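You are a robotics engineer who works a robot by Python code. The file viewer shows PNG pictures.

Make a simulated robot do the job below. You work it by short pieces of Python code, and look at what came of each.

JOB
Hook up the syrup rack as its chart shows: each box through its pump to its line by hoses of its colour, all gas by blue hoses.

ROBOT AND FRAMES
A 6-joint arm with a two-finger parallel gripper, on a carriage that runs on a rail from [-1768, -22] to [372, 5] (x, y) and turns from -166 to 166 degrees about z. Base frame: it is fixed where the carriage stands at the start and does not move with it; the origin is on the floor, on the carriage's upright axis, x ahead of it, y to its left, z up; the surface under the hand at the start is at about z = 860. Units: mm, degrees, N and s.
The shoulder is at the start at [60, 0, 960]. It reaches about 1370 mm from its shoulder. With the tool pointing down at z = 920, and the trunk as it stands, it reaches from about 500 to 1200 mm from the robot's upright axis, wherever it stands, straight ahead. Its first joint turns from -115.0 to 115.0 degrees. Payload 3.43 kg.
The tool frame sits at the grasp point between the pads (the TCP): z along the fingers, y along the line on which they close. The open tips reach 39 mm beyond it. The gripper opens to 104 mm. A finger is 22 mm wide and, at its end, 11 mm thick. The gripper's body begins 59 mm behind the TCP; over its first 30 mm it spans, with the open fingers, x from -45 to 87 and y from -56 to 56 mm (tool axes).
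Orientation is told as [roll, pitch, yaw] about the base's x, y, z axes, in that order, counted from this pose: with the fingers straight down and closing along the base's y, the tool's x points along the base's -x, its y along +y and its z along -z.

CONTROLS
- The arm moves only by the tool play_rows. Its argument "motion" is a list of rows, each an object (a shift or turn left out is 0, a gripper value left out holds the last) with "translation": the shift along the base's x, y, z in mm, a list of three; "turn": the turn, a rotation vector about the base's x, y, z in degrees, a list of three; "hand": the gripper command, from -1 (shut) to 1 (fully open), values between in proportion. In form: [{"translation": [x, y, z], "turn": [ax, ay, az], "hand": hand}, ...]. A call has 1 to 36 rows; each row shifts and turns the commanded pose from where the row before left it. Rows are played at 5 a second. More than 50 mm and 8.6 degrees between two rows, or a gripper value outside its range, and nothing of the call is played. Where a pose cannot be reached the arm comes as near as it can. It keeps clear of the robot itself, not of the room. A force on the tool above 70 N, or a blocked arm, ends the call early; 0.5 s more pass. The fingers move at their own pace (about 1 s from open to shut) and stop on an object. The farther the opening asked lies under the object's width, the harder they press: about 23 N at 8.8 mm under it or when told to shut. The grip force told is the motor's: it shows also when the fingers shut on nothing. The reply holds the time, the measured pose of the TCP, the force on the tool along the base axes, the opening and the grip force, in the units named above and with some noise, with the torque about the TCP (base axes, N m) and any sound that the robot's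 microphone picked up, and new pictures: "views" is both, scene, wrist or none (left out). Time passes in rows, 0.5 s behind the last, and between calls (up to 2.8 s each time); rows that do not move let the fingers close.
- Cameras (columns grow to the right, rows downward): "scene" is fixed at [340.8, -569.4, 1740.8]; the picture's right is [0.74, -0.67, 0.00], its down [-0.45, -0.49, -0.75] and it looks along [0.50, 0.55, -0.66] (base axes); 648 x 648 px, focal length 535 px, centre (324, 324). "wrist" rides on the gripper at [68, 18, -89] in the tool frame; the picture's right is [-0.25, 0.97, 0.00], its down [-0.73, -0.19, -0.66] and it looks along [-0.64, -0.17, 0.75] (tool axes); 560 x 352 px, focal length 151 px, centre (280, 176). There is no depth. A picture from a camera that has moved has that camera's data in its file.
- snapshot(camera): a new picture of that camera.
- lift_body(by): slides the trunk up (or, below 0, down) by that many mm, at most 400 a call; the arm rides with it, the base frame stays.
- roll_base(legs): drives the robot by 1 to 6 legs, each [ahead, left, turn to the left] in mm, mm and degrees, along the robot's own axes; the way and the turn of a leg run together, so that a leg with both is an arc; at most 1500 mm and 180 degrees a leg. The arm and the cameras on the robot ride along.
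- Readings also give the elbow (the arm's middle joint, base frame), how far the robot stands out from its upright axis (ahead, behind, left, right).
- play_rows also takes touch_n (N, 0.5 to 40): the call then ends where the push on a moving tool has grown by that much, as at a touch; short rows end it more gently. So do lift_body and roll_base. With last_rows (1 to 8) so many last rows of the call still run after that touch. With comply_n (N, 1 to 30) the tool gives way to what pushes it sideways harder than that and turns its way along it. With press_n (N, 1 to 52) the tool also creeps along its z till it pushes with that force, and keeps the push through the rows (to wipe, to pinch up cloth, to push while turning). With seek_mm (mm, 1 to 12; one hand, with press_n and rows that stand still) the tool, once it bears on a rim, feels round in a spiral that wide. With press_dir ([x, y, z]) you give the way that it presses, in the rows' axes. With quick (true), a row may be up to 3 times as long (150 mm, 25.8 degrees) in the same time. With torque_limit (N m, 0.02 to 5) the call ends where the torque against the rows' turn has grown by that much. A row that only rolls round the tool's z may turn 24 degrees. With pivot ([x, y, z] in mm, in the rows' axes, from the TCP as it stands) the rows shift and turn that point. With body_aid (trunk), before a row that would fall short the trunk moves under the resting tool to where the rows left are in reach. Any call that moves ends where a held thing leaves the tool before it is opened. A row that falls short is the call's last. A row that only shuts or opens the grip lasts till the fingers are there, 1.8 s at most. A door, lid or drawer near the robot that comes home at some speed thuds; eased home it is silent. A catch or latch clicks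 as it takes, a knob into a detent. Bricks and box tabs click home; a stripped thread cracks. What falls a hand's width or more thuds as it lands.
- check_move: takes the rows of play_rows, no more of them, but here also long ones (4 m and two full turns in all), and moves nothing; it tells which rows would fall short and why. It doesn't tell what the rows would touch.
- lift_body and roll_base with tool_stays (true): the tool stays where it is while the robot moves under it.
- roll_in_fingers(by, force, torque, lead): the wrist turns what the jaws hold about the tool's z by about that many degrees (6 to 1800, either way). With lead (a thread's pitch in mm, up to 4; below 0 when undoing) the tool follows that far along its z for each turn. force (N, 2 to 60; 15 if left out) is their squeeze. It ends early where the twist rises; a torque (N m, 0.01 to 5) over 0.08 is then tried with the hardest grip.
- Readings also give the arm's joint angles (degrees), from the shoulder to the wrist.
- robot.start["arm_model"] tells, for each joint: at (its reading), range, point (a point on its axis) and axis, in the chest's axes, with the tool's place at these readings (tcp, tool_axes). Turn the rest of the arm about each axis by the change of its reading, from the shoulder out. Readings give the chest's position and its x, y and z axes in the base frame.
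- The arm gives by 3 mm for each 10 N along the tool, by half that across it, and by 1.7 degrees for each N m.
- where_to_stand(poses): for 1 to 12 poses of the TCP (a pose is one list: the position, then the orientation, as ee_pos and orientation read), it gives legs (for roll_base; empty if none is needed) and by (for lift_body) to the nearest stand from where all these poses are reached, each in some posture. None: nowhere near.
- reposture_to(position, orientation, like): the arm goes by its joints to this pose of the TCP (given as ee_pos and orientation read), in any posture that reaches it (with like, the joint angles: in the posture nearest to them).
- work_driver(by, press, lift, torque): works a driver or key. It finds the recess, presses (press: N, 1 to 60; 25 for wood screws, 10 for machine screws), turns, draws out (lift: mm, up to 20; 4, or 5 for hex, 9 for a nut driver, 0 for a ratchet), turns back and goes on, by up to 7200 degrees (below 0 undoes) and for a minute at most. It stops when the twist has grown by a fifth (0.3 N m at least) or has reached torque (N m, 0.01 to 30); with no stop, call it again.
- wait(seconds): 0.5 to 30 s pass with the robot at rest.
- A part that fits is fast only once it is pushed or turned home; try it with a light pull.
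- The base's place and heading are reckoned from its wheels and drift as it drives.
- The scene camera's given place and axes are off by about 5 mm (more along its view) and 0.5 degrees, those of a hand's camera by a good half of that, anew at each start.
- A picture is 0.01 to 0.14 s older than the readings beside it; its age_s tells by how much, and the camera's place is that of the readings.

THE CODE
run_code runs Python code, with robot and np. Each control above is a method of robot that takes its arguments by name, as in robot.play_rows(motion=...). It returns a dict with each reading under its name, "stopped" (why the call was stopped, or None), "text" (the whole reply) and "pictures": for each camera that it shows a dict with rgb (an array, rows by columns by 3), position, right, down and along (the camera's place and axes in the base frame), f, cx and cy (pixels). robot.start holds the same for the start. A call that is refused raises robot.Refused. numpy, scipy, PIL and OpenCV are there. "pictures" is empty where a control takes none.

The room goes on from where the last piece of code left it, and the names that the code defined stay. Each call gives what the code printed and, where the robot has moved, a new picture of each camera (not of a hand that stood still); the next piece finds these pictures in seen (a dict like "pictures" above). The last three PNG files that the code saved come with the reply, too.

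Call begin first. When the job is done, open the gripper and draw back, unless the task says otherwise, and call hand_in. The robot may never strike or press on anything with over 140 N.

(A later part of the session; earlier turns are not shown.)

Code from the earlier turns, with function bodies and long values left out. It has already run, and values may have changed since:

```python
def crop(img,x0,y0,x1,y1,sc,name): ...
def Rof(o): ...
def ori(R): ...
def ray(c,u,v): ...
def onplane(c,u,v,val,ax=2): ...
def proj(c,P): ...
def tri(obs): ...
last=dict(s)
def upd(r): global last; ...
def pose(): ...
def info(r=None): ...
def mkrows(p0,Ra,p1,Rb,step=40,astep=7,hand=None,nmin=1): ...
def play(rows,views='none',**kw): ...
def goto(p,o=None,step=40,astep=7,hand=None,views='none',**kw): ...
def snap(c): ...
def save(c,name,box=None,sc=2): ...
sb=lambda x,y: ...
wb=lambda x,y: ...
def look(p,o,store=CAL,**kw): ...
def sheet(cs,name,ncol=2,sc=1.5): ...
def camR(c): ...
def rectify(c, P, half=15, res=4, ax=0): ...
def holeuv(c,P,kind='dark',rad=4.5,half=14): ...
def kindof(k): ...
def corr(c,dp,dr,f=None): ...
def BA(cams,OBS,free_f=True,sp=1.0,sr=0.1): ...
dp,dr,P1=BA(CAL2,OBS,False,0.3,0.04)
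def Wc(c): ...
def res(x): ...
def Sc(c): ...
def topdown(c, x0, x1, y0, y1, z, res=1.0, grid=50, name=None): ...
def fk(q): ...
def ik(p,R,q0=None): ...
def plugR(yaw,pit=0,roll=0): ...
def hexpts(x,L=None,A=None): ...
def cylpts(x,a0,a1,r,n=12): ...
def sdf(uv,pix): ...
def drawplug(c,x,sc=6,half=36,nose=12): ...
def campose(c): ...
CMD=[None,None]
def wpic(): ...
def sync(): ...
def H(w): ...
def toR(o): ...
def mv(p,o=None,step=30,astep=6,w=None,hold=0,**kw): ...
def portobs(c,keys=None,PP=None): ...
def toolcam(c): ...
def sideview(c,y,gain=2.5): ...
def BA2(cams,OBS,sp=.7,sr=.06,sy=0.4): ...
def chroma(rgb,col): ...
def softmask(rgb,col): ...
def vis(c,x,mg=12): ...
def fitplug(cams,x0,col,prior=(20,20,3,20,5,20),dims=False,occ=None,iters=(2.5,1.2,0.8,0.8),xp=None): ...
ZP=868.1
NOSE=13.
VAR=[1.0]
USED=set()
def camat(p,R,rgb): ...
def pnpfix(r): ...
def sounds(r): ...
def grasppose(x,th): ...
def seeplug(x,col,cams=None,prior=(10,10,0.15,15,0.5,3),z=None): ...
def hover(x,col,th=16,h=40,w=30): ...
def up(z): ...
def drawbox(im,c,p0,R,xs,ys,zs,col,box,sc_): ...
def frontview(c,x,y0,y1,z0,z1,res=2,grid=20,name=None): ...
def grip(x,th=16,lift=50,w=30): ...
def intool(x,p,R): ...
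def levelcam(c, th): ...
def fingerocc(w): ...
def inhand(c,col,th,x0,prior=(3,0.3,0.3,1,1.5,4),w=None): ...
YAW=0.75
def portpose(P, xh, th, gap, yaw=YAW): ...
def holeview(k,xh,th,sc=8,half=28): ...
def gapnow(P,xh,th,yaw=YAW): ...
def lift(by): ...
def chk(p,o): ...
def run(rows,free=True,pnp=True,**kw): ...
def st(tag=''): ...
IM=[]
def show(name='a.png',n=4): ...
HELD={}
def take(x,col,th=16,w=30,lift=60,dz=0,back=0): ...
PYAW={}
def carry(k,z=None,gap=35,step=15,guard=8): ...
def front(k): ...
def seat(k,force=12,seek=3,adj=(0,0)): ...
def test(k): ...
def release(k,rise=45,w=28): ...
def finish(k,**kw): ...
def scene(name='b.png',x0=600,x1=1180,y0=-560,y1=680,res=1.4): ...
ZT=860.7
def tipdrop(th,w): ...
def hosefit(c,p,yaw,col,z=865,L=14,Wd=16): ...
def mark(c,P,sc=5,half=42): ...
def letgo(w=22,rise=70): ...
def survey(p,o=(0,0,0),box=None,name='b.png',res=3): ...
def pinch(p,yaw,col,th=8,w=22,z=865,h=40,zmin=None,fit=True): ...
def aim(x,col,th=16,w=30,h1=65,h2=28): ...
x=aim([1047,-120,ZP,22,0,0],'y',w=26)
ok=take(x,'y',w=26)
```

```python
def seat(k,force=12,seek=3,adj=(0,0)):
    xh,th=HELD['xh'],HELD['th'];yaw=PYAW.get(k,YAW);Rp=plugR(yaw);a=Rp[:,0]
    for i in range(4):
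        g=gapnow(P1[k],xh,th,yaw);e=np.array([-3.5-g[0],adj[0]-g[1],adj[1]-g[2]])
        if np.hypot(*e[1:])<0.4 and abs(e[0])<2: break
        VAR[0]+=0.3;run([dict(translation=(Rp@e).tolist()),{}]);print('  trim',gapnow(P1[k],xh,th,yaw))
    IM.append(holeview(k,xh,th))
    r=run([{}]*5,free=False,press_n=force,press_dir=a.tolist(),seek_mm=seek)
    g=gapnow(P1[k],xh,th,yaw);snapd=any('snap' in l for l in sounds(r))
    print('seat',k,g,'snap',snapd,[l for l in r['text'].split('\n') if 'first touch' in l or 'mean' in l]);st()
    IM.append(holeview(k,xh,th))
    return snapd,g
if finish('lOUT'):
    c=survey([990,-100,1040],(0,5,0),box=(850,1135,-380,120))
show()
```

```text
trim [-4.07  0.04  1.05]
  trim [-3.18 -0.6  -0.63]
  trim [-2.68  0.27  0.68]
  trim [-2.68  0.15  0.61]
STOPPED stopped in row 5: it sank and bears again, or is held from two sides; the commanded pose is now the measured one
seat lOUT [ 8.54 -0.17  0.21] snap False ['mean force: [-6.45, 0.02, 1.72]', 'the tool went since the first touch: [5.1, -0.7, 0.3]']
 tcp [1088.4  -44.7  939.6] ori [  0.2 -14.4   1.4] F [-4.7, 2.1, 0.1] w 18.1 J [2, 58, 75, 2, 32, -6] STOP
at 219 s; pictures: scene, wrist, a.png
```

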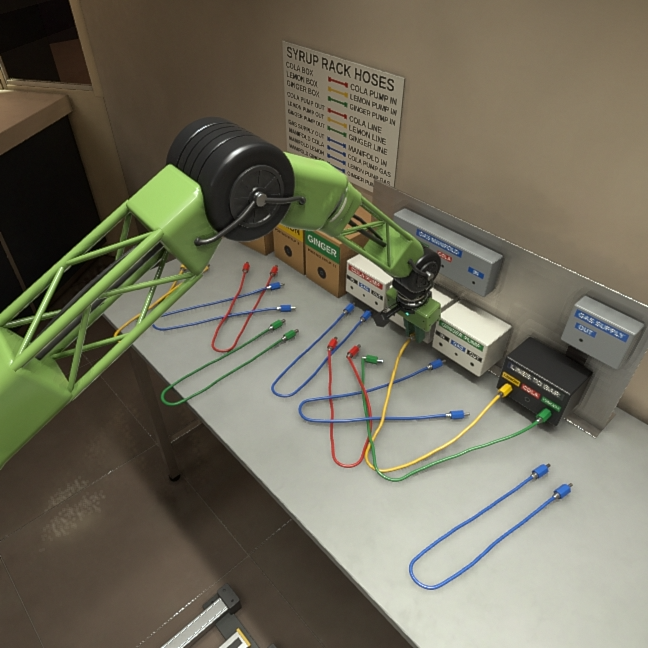

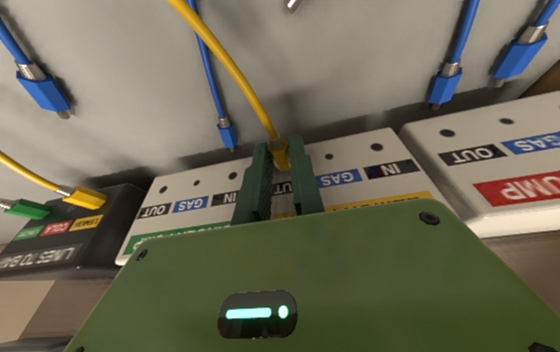

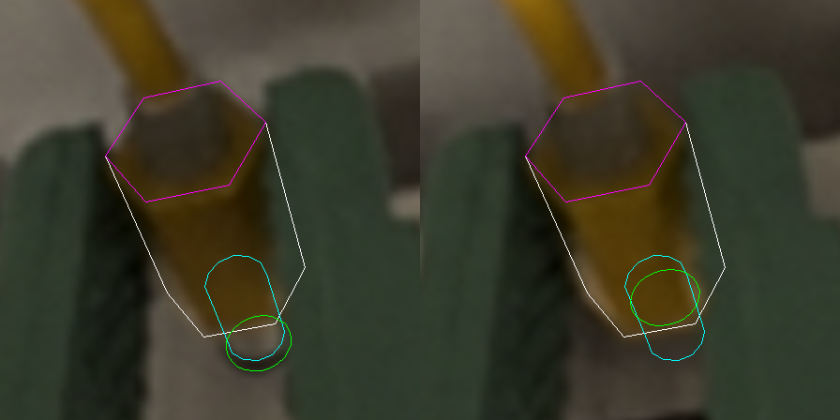

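```python
def push(k,f=18,n=14):
    xh,th=HELD['xh'],HELD['th'];yaw=PYAW.get(k,YAW);a=plugR(yaw)[:,0]
    r=run([dict(translation=(a*0.7).tolist())]*n,free=False,touch_n=f);g=gapnow(P1[k],xh,th,yaw);st('push');print(g)
    return any('snap' in l for l in sounds(r)),g
s_,g=push('lOUT');IM.append(holeview('lOUT',HELD['xh'],16))
if s_ and test('lOUT'):
    release('lOUT');c=survey([990,-100,1040],(0,5,0),box=(850,1135,-380,120))
show()
```

```text
['heard: snap']
push tcp [1092.3  -45.6  939.8] ori [  0.3 -13.9   1.4] F [-5.6, 1.3, 0.8] w 18.1 J [2, 58, 74, 2, 33, -6] STOP
[12.23 -1.08  0.14]
pull held True [12.07 -0.18  0.25] push True [11.97 -0.78  0.34]
clear tcp [1084.6  -44.5  983.1] ori [  0.1 -15.8   1. ] F [-0.9, -0.6, 0.3] w 27.9 J [2, 55, 76, 2, 32, -5]
at 229 s; pictures: scene, wrist, b.png, a.png
```

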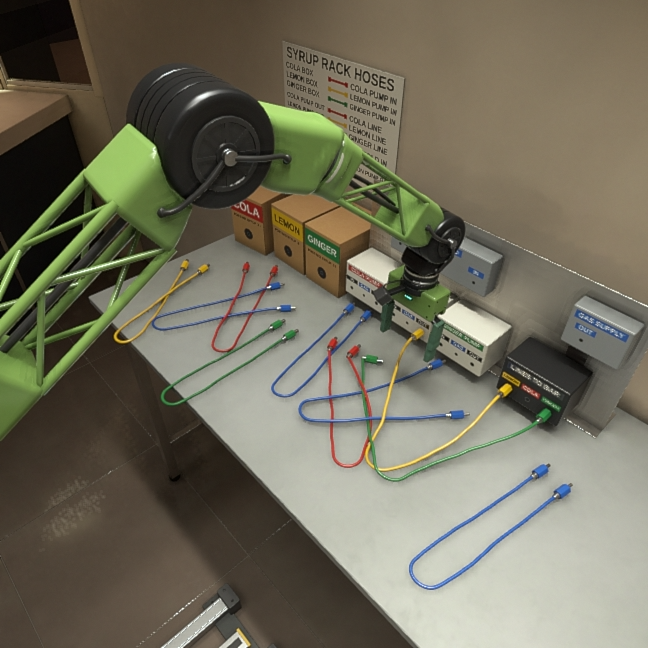

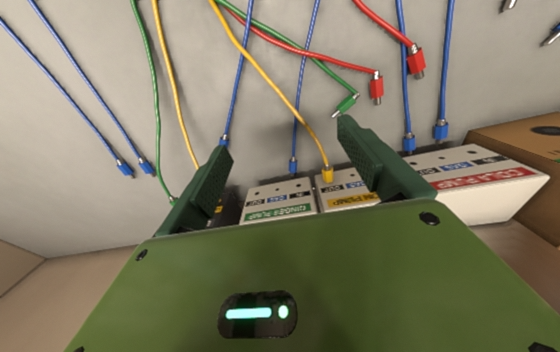

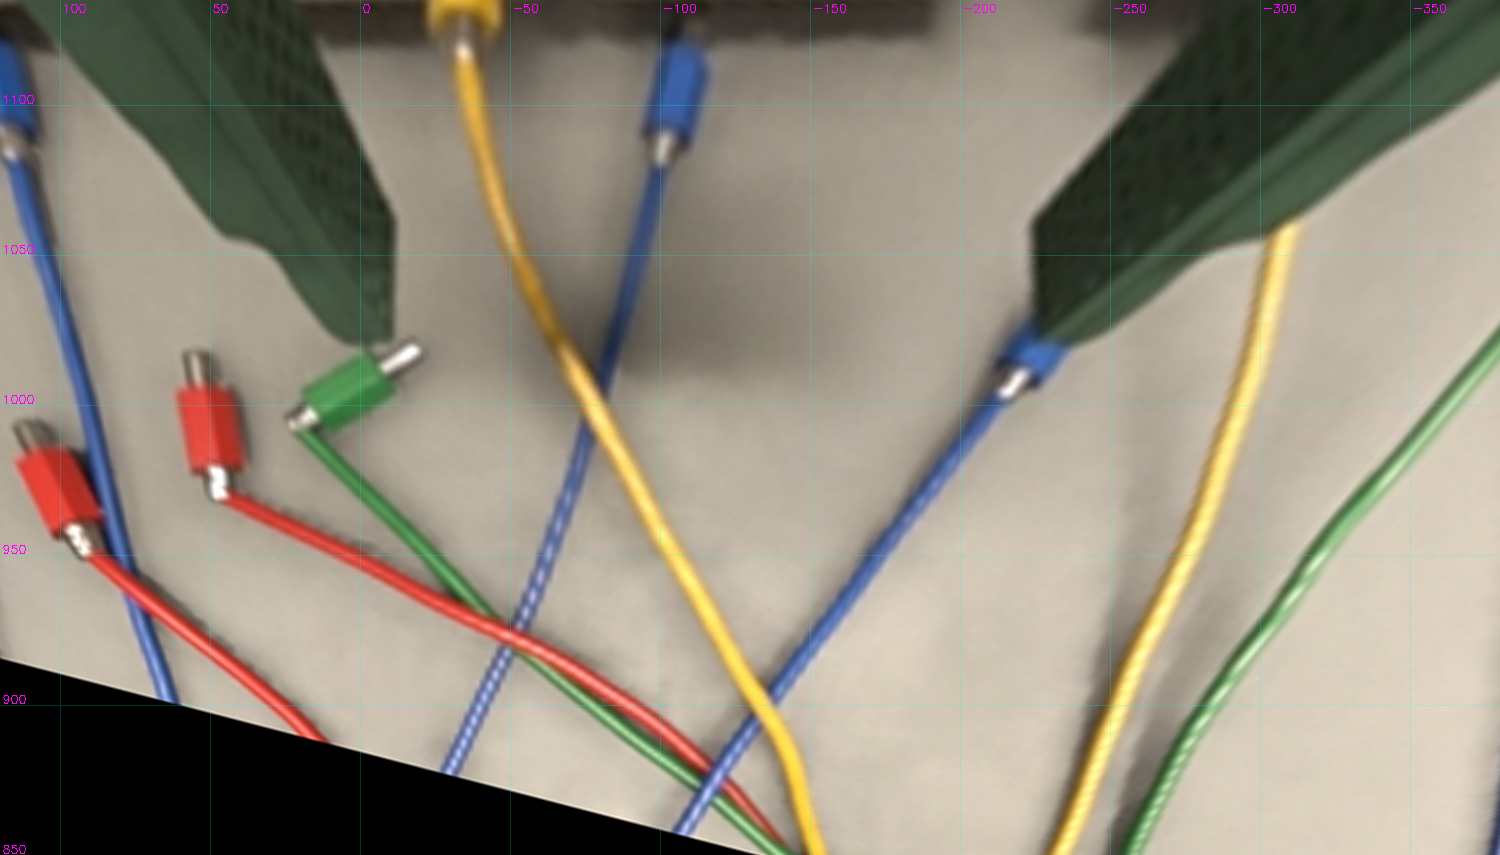

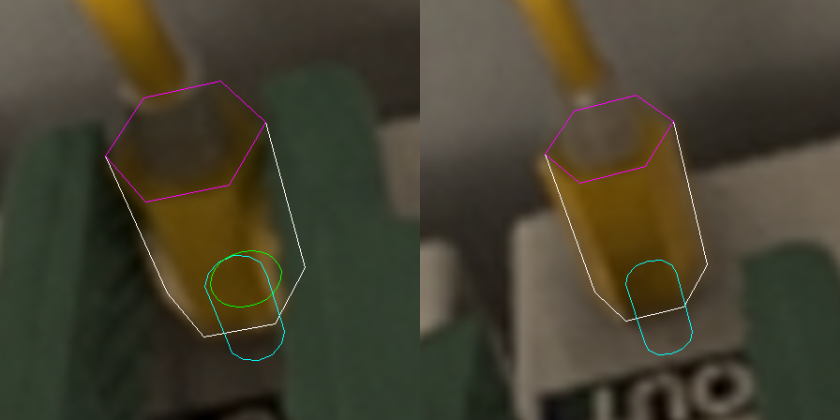

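```python
def aim(x,col,th=16,w=30,h1=65,h2=28,slant=0,via=None):
    x=np.array(x,float)
    def off(x,h): return np.array([0,0,h])-plugR(x[3])[:,0]*slant*h
    p,R=grasppose(x,th)
    if CMD[0][2]>p[2]+h1+25: mv(np.r_[(p+off(x,h1))[:2],max(p[2]+h1+25,min(CMD[0][2],985))],R,w=w)
    mv(p+off(x,h1),R,w=w,hold=1,step=15);x1,e=seeplug(x,col);print('fit',x1,round(e,3));IM.append(drawplug(last['c'],x1,6,36,NOSE))
    p,R=grasppose(x1,th);mv(p+off(x1,h2),R,hold=1,step=10)
    x2,e=seeplug(x1,col,prior=(3,3,0.15,0.7,0.3,1));print('fit',x2,round(e,3));IM.append(drawplug(last['c'],x2,6,36,NOSE));st('aim')
    return x2
def take(x,col,th=16,w=30,lift=60,dz=0,back=0,out=0):
    p,R=grasppose(x,th);d=plugR(x[3])[:,0];p=p+[0,0,dz]-back*d;up_=(w-17)*0.13
    r=mv(p+[0,0,up_],R,step=5,touch_n=5);st('down')
    if r['stopped']:
        print('touched',CMD[0][2]-p[2]-up_,'above the aim')
        if CMD[0][2]>p[2]+up_+2: IM.append(drawplug(last['c'],x,6,36,NOSE));return False
    run([dict(hand=H(21)),dict(translation=[0,0,p[2]-CMD[0][2]])],free=False)
    r=run([dict(hand=-1),{}],free=False)
    zr=x[2]-CMD[0][2];ah=(x[:3]-CMD[0])@d
    xh,e,lc=inhand(r['c'],col,th,[ah,0,zr,0,0,0],prior=(2,0.1,0.1,0.2,0.3,1.5));IM.append(drawplug(lc,xh,8,28,NOSE))
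    print('nominal',round(ah,1),round(zr,1),'in hand',xh,round(e,2),'w',r['grip_width'])
    xh[1]=0;xh[3:5]=0
    HELD.update(xh=xh,col=col,th=th,c1=r['c'])
    if r['grip_width']<14: print('NO GRIP');return False
    if out: mv(CMD[0]+[0,0,10],step=5);mv(CMD[0]+[-out,0,0],step=8);lift-=10
    r=mv(CMD[0]+[0,0,lift],step=10,hold=1);st('lift');IM.append(drawplug(levelcam(r['c'],th),xh,8,28,NOSE))
    return True
x=aim([1101,-106,ZP,-13,0,0],'b',th=25,w=27,slant=0.6);show()
```

```text
fit [1100.94 -105.16  868.09  -12.87   -0.03    1.12] 0.089
fit [1100.7  -105.06  868.07  -13.15   -0.02    0.38] 0.121
aim tcp [1076.7  -98.6  917.1] ori [ -0.1 -25.1 -12.7] F [-0.2, 0.6, 0.3] w 27.3 J [4, 57, 83, -13, 14, 20]
at 233 s; pictures: scene, wrist, a.png
```

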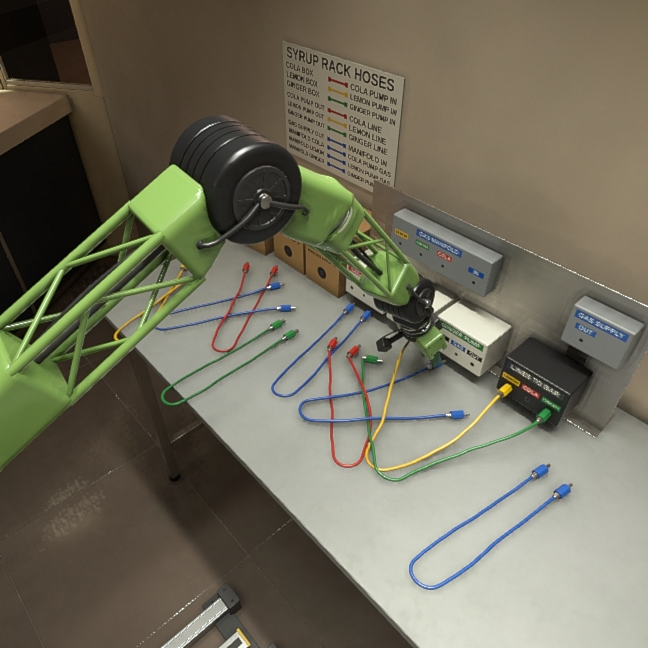

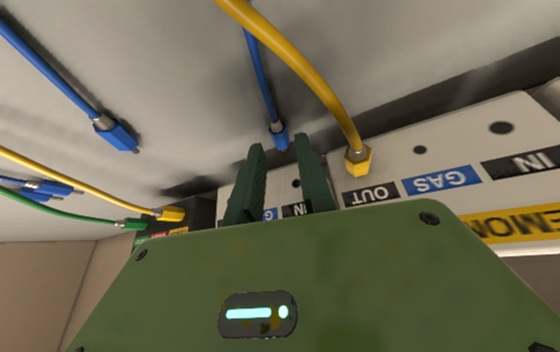

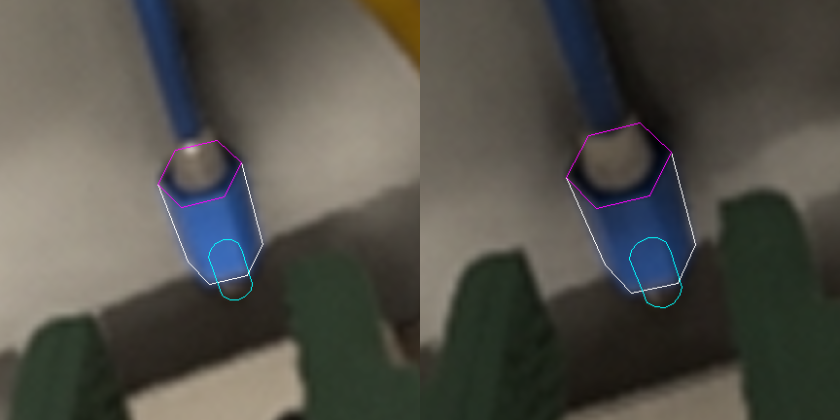

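```python
ok=take(x,'b',th=25,w=27,out=35,lift=50)
if ok and carry('gGAS',z=938): front('gGAS')
show()
```

```text
down tcp [1092.1 -103.5  889.9] ori [  0.2 -24.7 -12.8] F [-0.6, 1.0, 0.1] w 27.3 J [5, 60, 80, -11, 14, 18] 
nominal 8.7 -20.1 in hand [  9.29   0.08 -20.17  -0.03   0.01   0.99] 0.15 w 18.2
lift tcp [1058.3 -102.9  938.9] ori [  0.2 -24.7 -13.3] F [-1.1, 0.5, -0.1] w 18.2 J [5, 55, 86, -13, 14, 20] 
over tcp [1042.3 -142.8  937.6] ori [ -0.1 -25.    1. ] F [0.7, 1.2, -0.8] w 18.2 J [9, 54, 88, 19, 13, -27] 
['Lc', 'gIN', 'lGAS', 'lIN'] [ 0.6   0.2  -0.06]
front tcp [1074.9 -142.3  939.1] ori [  0. -25.   1.] F [-1.1, 0.0, -0.1] w 18.2 J [8, 56, 83, 14, 16, -22] 
[-4.67 -0.01  0.52]
at 245 s; pictures: scene, wrist, a.png
```

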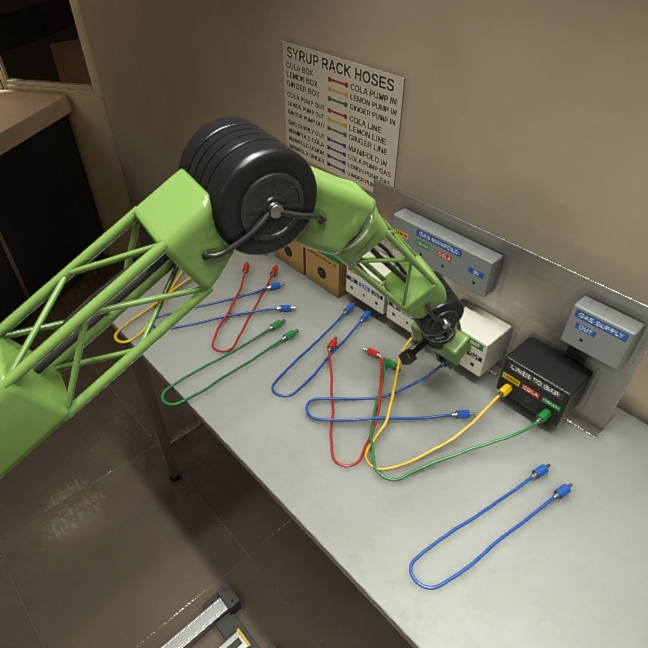

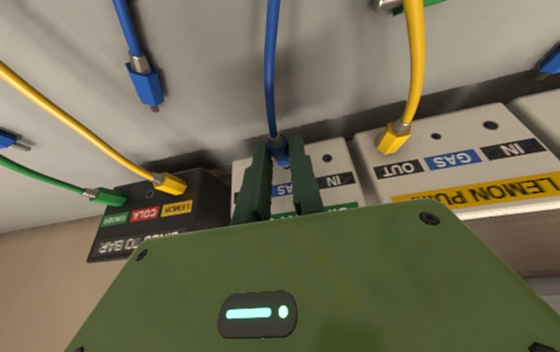

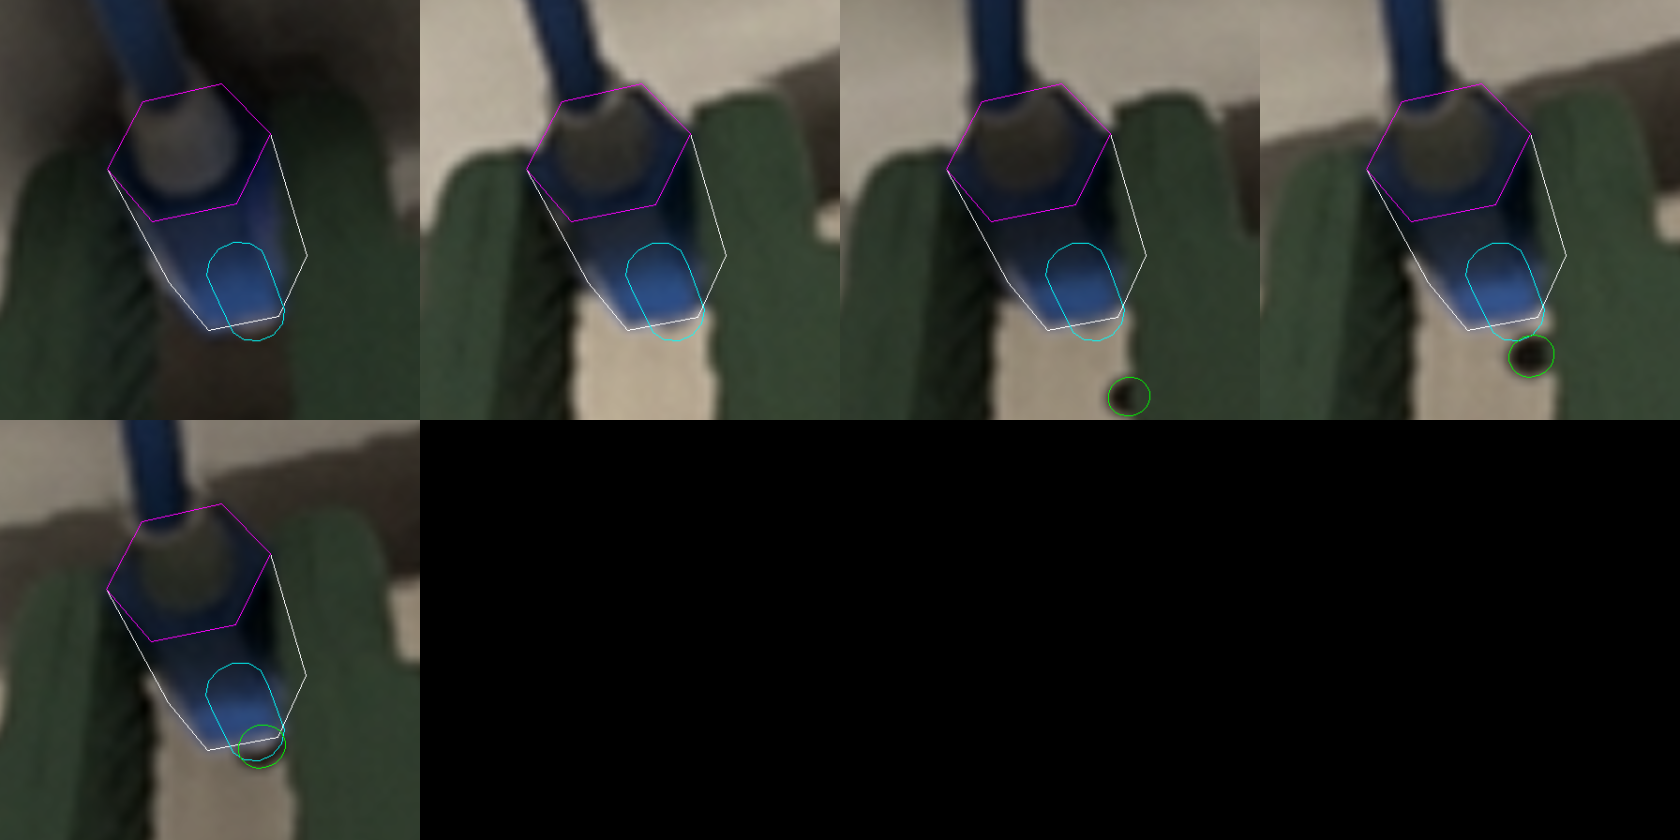

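```python
def finish(k,**kw):
    s_,g=seat(k,**kw)
    if not s_ and g[0]>4: s_,g=push(k)
    if s_ and g[0]>9.5 and test(k): release(k);return True
    return False
def test(k):
    xh,th=HELD['xh'],HELD['th'];yaw=PYAW.get(k,YAW);a=plugR(yaw)[:,0]
    r=run([dict(translation=(-a*0.6).tolist())]*6,free=False,touch_n=3.5);held=bool(r['stopped']);g1=gapnow(P1[k],xh,th,yaw)
    r=run([dict(translation=(a*0.6).tolist())]*10,free=False,touch_n=8);g2=gapnow(P1[k],xh,th,yaw)
    print('pull held',held,g1,'push',bool(r['stopped']),g2)
    return held and g2[0]>9.5
if finish('gGAS',force=14):
    c=survey([980,-100,1040],(0,5,0),box=(820,1135,-380,150))
show()
```

```text
trim [-3.1   0.1  -0.85]
  trim [-4.24 -0.86 -0.26]
  trim [-4.03  0.76  0.57]
  trim [-3.6  -0.13 -0.84]
    ['heard: snap']
STOPPED stopped in row 5: it sank and bears again, or is held from two sides; the commanded pose is now the measured one
seat gGAS [12.66  0.31  0.11] snap True ['mean force: [-5.38, -0.26, 0.99]', 'the tool went since the first touch: [9.8, 0.6, 1.2]']
 tcp [1093.  -141.1  940. ] ori [ -0.4 -22.9   0.4] F [-2.0, -2.0, -0.3] w 18.2 J [8, 57, 78, 8, 21, -15] STOP
pull held True [12.62  0.33  0.07] push True [12.31 -0.09 -0.28]
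clear tcp [1085.1 -142.1  985.3] ori [  0.2 -24.7   0.5] F [-0.6, -0.2, 0.6] w 27.8 J [8, 54, 80, 11, 21, -19]
at 259 s; pictures: scene, wrist, b.png, a.png
```

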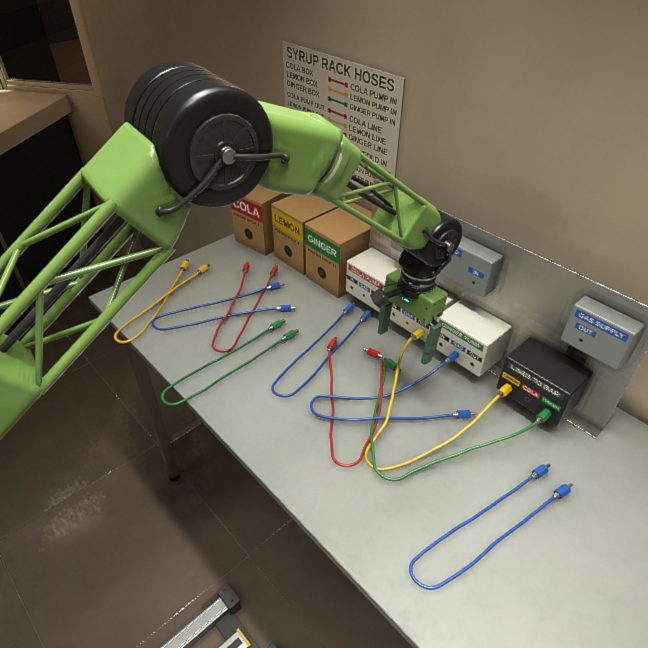

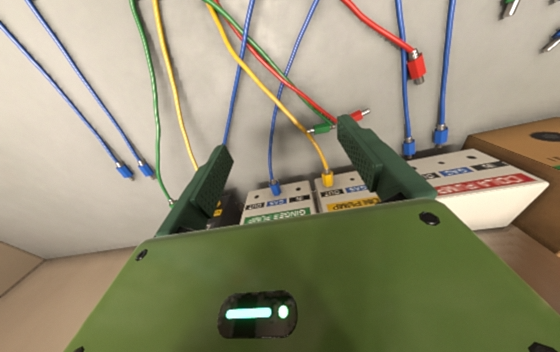

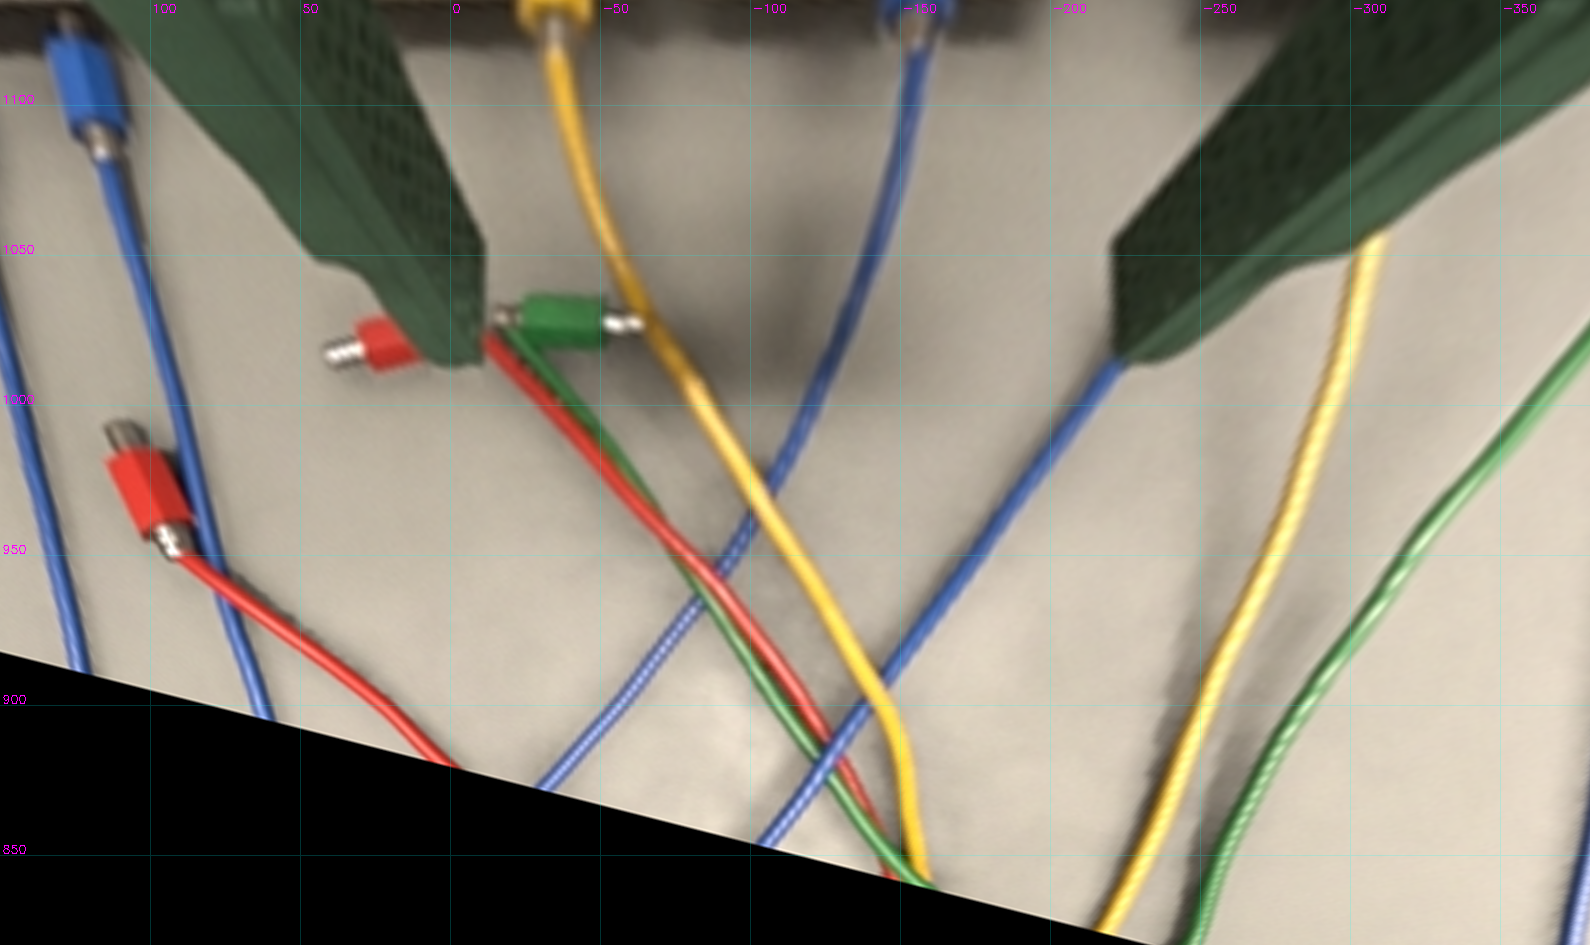

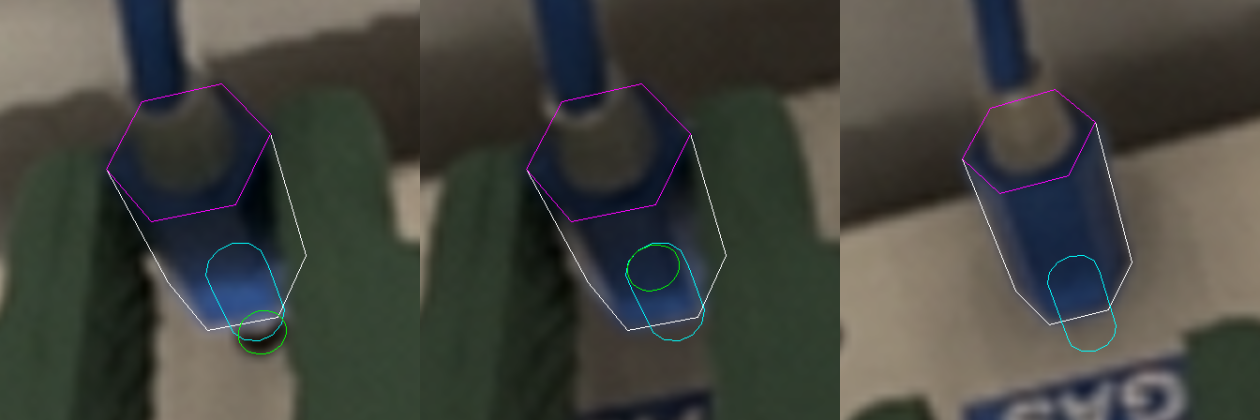

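```python
def seat(k,force=14,seek=3,adj=(0,0)):
    xh,th=HELD['xh'],HELD['th'];yaw=PYAW.get(k,YAW);Rp=plugR(yaw);a=Rp[:,0]
    for i in range(3):
        g=gapnow(P1[k],xh,th,yaw);e=np.array([-3.5-g[0],adj[0]-g[1],adj[1]-g[2]])
        if np.hypot(*e[1:])<0.9 and abs(e[0])<2.5: break
        e[1:]*=0.6;VAR[0]+=0.3;run([dict(translation=(Rp@e).tolist()),{}]);print('  trim',gapnow(P1[k],xh,th,yaw))
    r=run([{}]*5,free=False,press_n=force,press_dir=a.tolist(),seek_mm=seek)
    g=gapnow(P1[k],xh,th,yaw);snapd=any('snap' in l for l in sounds(r))
    print('seat',k,g,'snap',snapd,[l for l in r['text'].split('\n') if 'first touch' in l or 'mean' in l]);st()
    IM.append(holeview(k,xh,th))
    return snapd,g
c=mv([930,-100,1020],[0,20,0],w=104,hold=1)['c'];st()
topdown(c,680,1000,-330,150,865,3,50,'a.png');
```

```text
tcp [ 929.1 -100.1 1021.2] ori [ 0.1 19.9  0.2] F [0.9, 0.4, -0.2] w 104.1 J [6, 52, 79, -2, 68, -5]
at 260 s; pictures: scene, wrist, a.png
```

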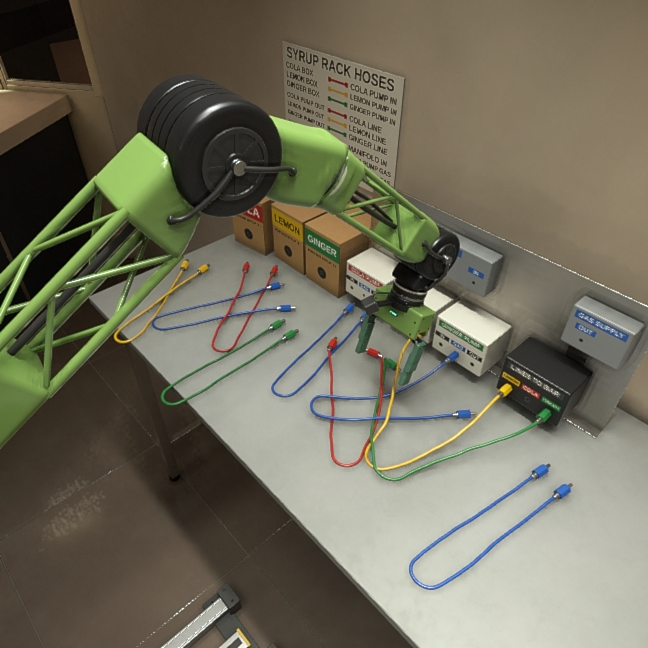

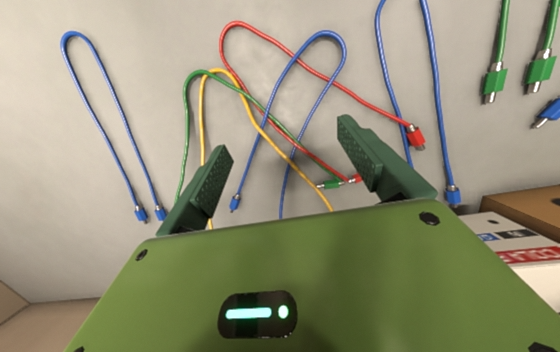

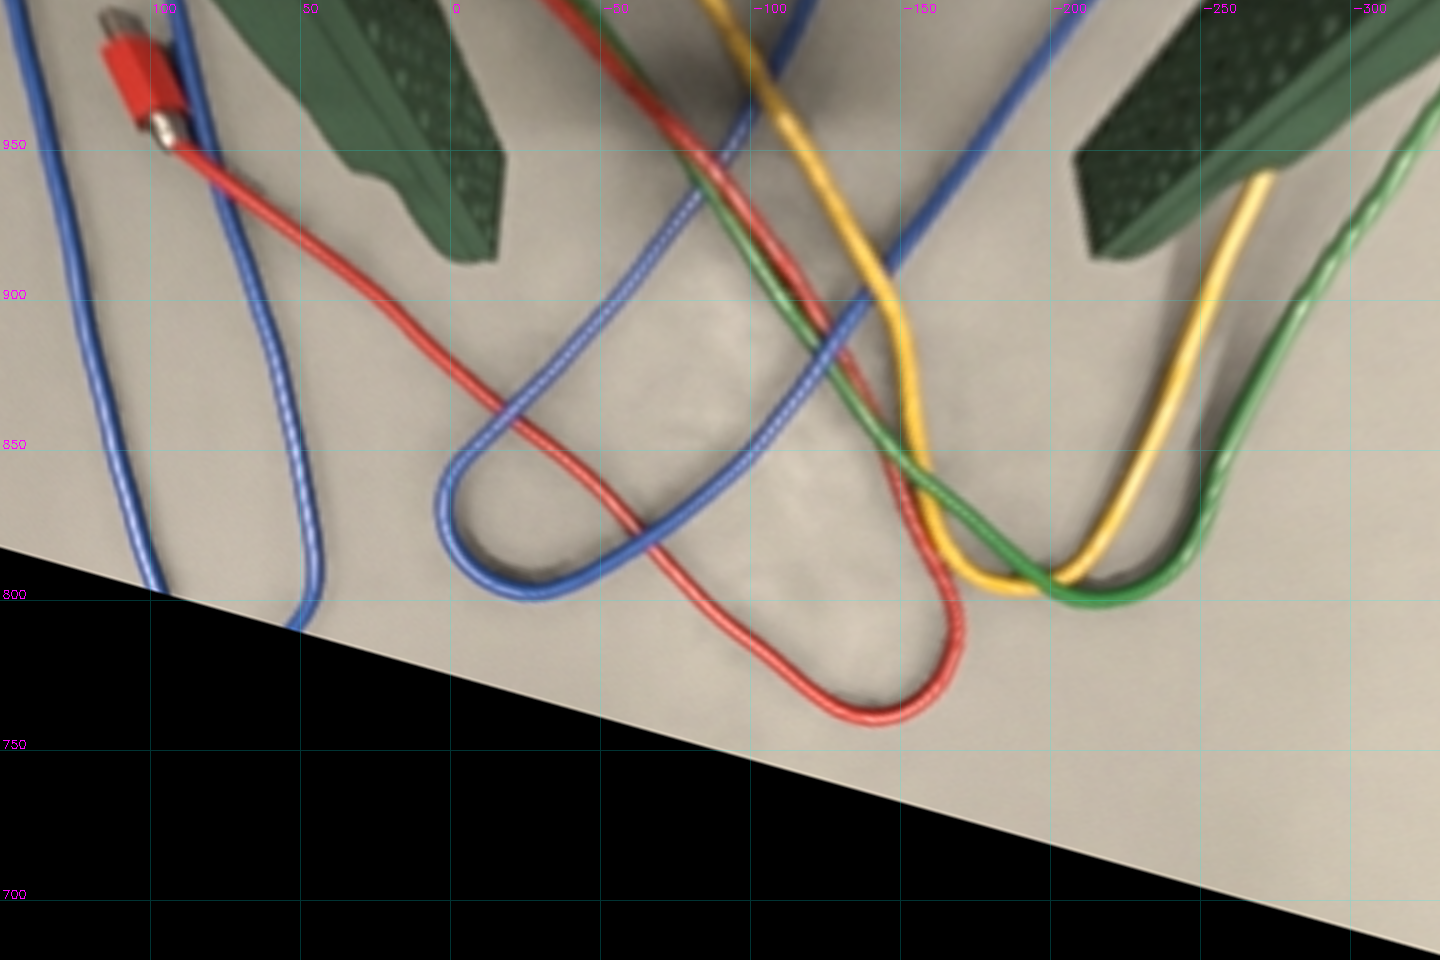

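```python
p,R=grasppose(np.array([1021,17,ZP,103,0,0]),16);print(p,ik(p,R))
mv([1000,0,1010],[0,-10,20],w=30);st()
mv([1015,5,990],[0,-16,103]);st()
x=aim([1021,17,ZP,103,0,0],'r');show()
```

```text
[1022.41   10.89  888.03] (array([   2.7 ,   61.44,   75.47,   20.47,   49.38, -119.95]), np.float64(2.6152315323124114e-13))
 tcp [ 998.2   -0.2 1009.4] ori [-0.2 -9.6 20. ] F [0.3, 0.4, 0.2] w 29.6 J [0, 49, 87, 5, 34, -25] 
 tcp [1014.4    8.1  990.9] ori [  0.2 -16.4 102.7] F [0.3, -0.1, -1.1] w 29.6 J [3, 55, 75, 19, 55, -117] 
fit [1022.52   14.1   868.08  104.95   -0.06    3.12] 0.094
fit [1022.38   13.86  868.06  104.83   -0.03    0.41] 0.13
aim tcp [1025.1    9.1  916.5] ori [ -0.1 -15.8 104.9] F [0.6, 1.2, 0.7] w 29.6 J [2, 60, 74, 19, 51, -120]
at 268 s; pictures: scene, wrist, a.png
```

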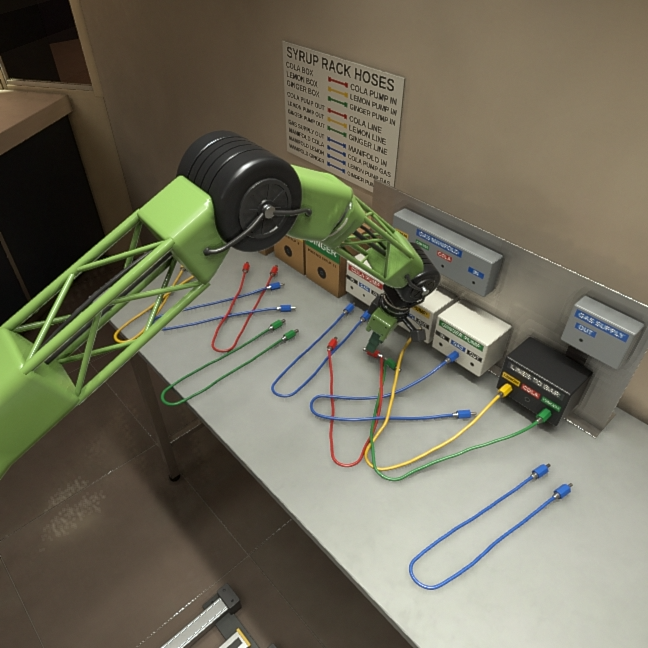

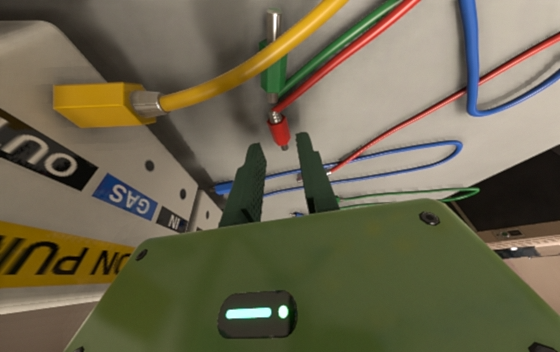

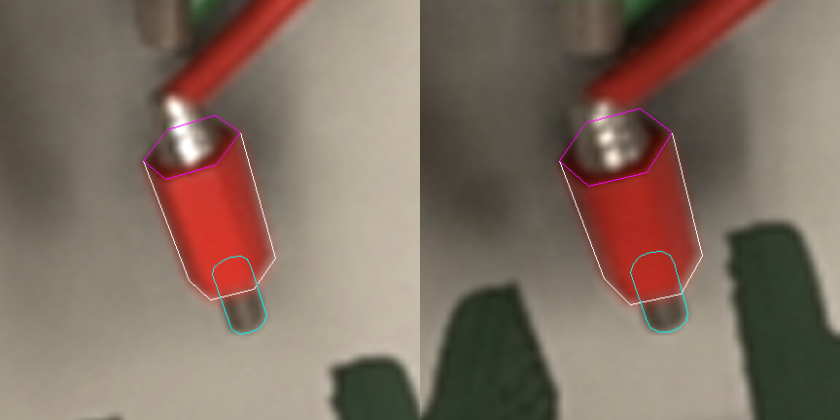

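```python
ok=take(x,'r',lift=70)
if ok:
    mv([1015,-20,985],[0,-16,30],step=10,astep=5);st()
    if carry('Lc',z=985): front('Lc')
show()
```

```text
down tcp [1023.2    7.7  888. ] ori [ -0.1 -15.7 104.9] F [-0.1, 0.2, -0.8] w 29.6 J [2, 61, 74, 19, 50, -121] 
nominal 6.2 -19.9 in hand [  5.58   0.16 -19.98   0.02  -0.05   1.69] 0.26 w 18.2
lift tcp [1021.3    8.   958.3] ori [ -0.  -15.7 104.9] F [-0.2, -0.5, -0.1] w 18.2 J [2, 57, 74, 18, 54, -119] 
 tcp [1018.2  -21.5  986.1] ori [  0.1 -16.4  30.3] F [0.3, 0.3, -0.6] w 18.2 J [3, 51, 87, 19, 29, -49] 
over tcp [1051.  -315.2  985.9] ori [  0.1 -16.3   0.7] F [0.6, 0.9, -0.9] w 18.2 J [18, 56, 73, 9, 35, -26] 
['gIN', 'gOUT'] [-0.56  0.58 -0.01]
front tcp [1080.6 -317.3  938.4] ori [ -0.2 -16.    0.9] F [-0.5, 0.2, 0.1] w 18.2 J [18, 61, 68, 8, 35, -25] 
[-4.94 -0.4  -0.09]
at 288 s; pictures: scene, wrist, a.png
```

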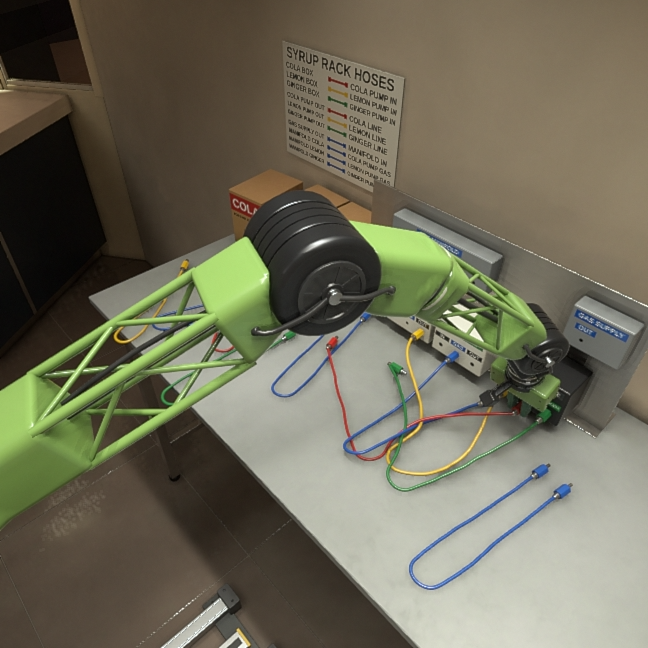

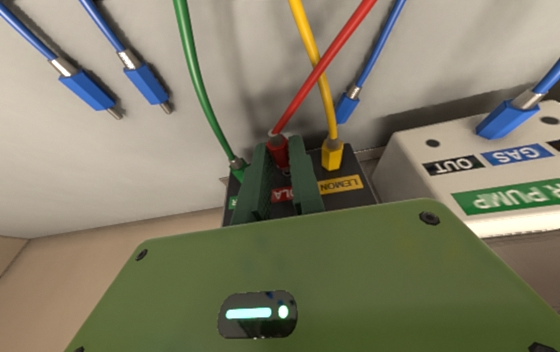

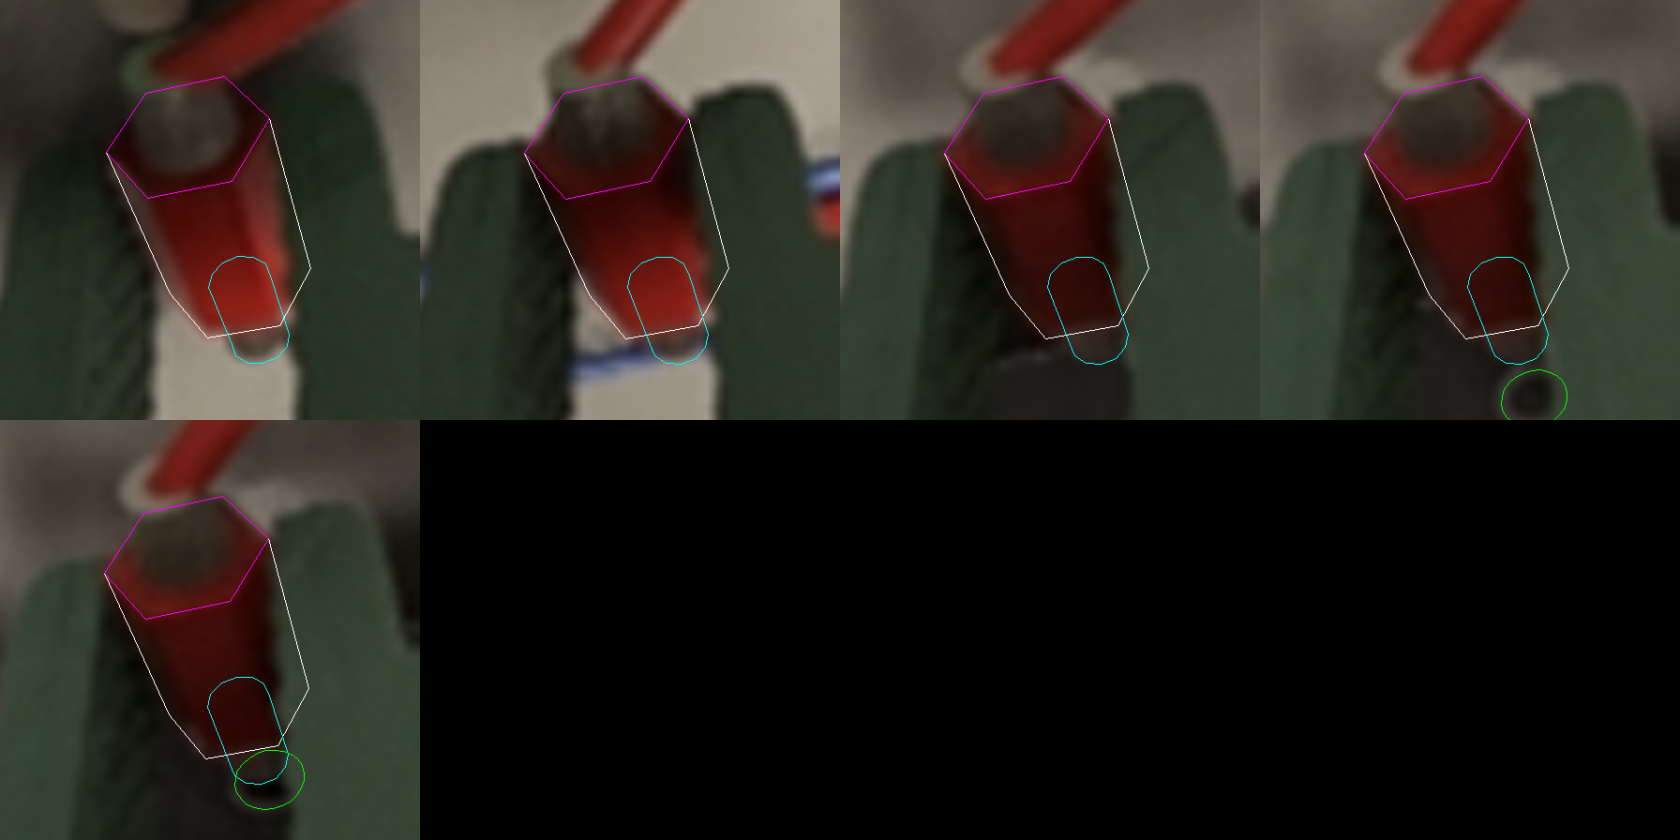

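```python
def release(k,rise=45,w=26):
    yaw=PYAW.get(k,YAW);a=plugR(yaw)[:,0];USED.add(k)
    run([dict(hand=H(w)),{}],free=False)
    mv(CMD[0]-8*a+[0,0,rise],[0,-HELD['th'],yaw],step=10,hold=1);st('clear')
    IM.append(drawplug(last['c'],np.r_[P1[k]-a*13,yaw,0,0],8,28,NOSE))
if finish('Lc'):
    mv([1030,-200,1050],[0,0,0])
    c=survey([1030,-100,1060],(0,15,0),box=(760,1135,-380,200))
show()
```

```text
STOPPED stopped in row 5: it sank and bears again, or is held from two sides; the commanded pose is now the measured one
seat Lc [10.91 -0.2   0.92] snap False ['mean force: [-6.03, 0.77, -0.02]', 'the tool went since the first touch: [8.3, 0.2, 1.4]']
 tcp [1097.6 -316.9  941.1] ori [ -0.1 -12.8   0.9] F [-0.9, -0.5, 2.5] w 18.2 J [17, 63, 62, 5, 42, -22] STOP
    ['heard: snap']
push tcp [1098.5 -316.7  940.2] ori [ -0.2 -12.5   0.9] F [-3.7, -2.7, 0.5] w 18.2 J [17, 63, 61, 5, 43, -22] STOP
[11.75 -0.04 -0.16]
pull held True [11.74 -0.48 -0.1 ] push True [11.8  -0.46 -0.16]
clear tcp [1091.6 -316.9  984.8] ori [  0.2 -15.7   1.1] F [0.0, 0.7, 0.3] w 26.2 J [18, 59, 65, 8, 40, -24]
at 303 s; pictures: scene, wrist, b.png, a.png
```

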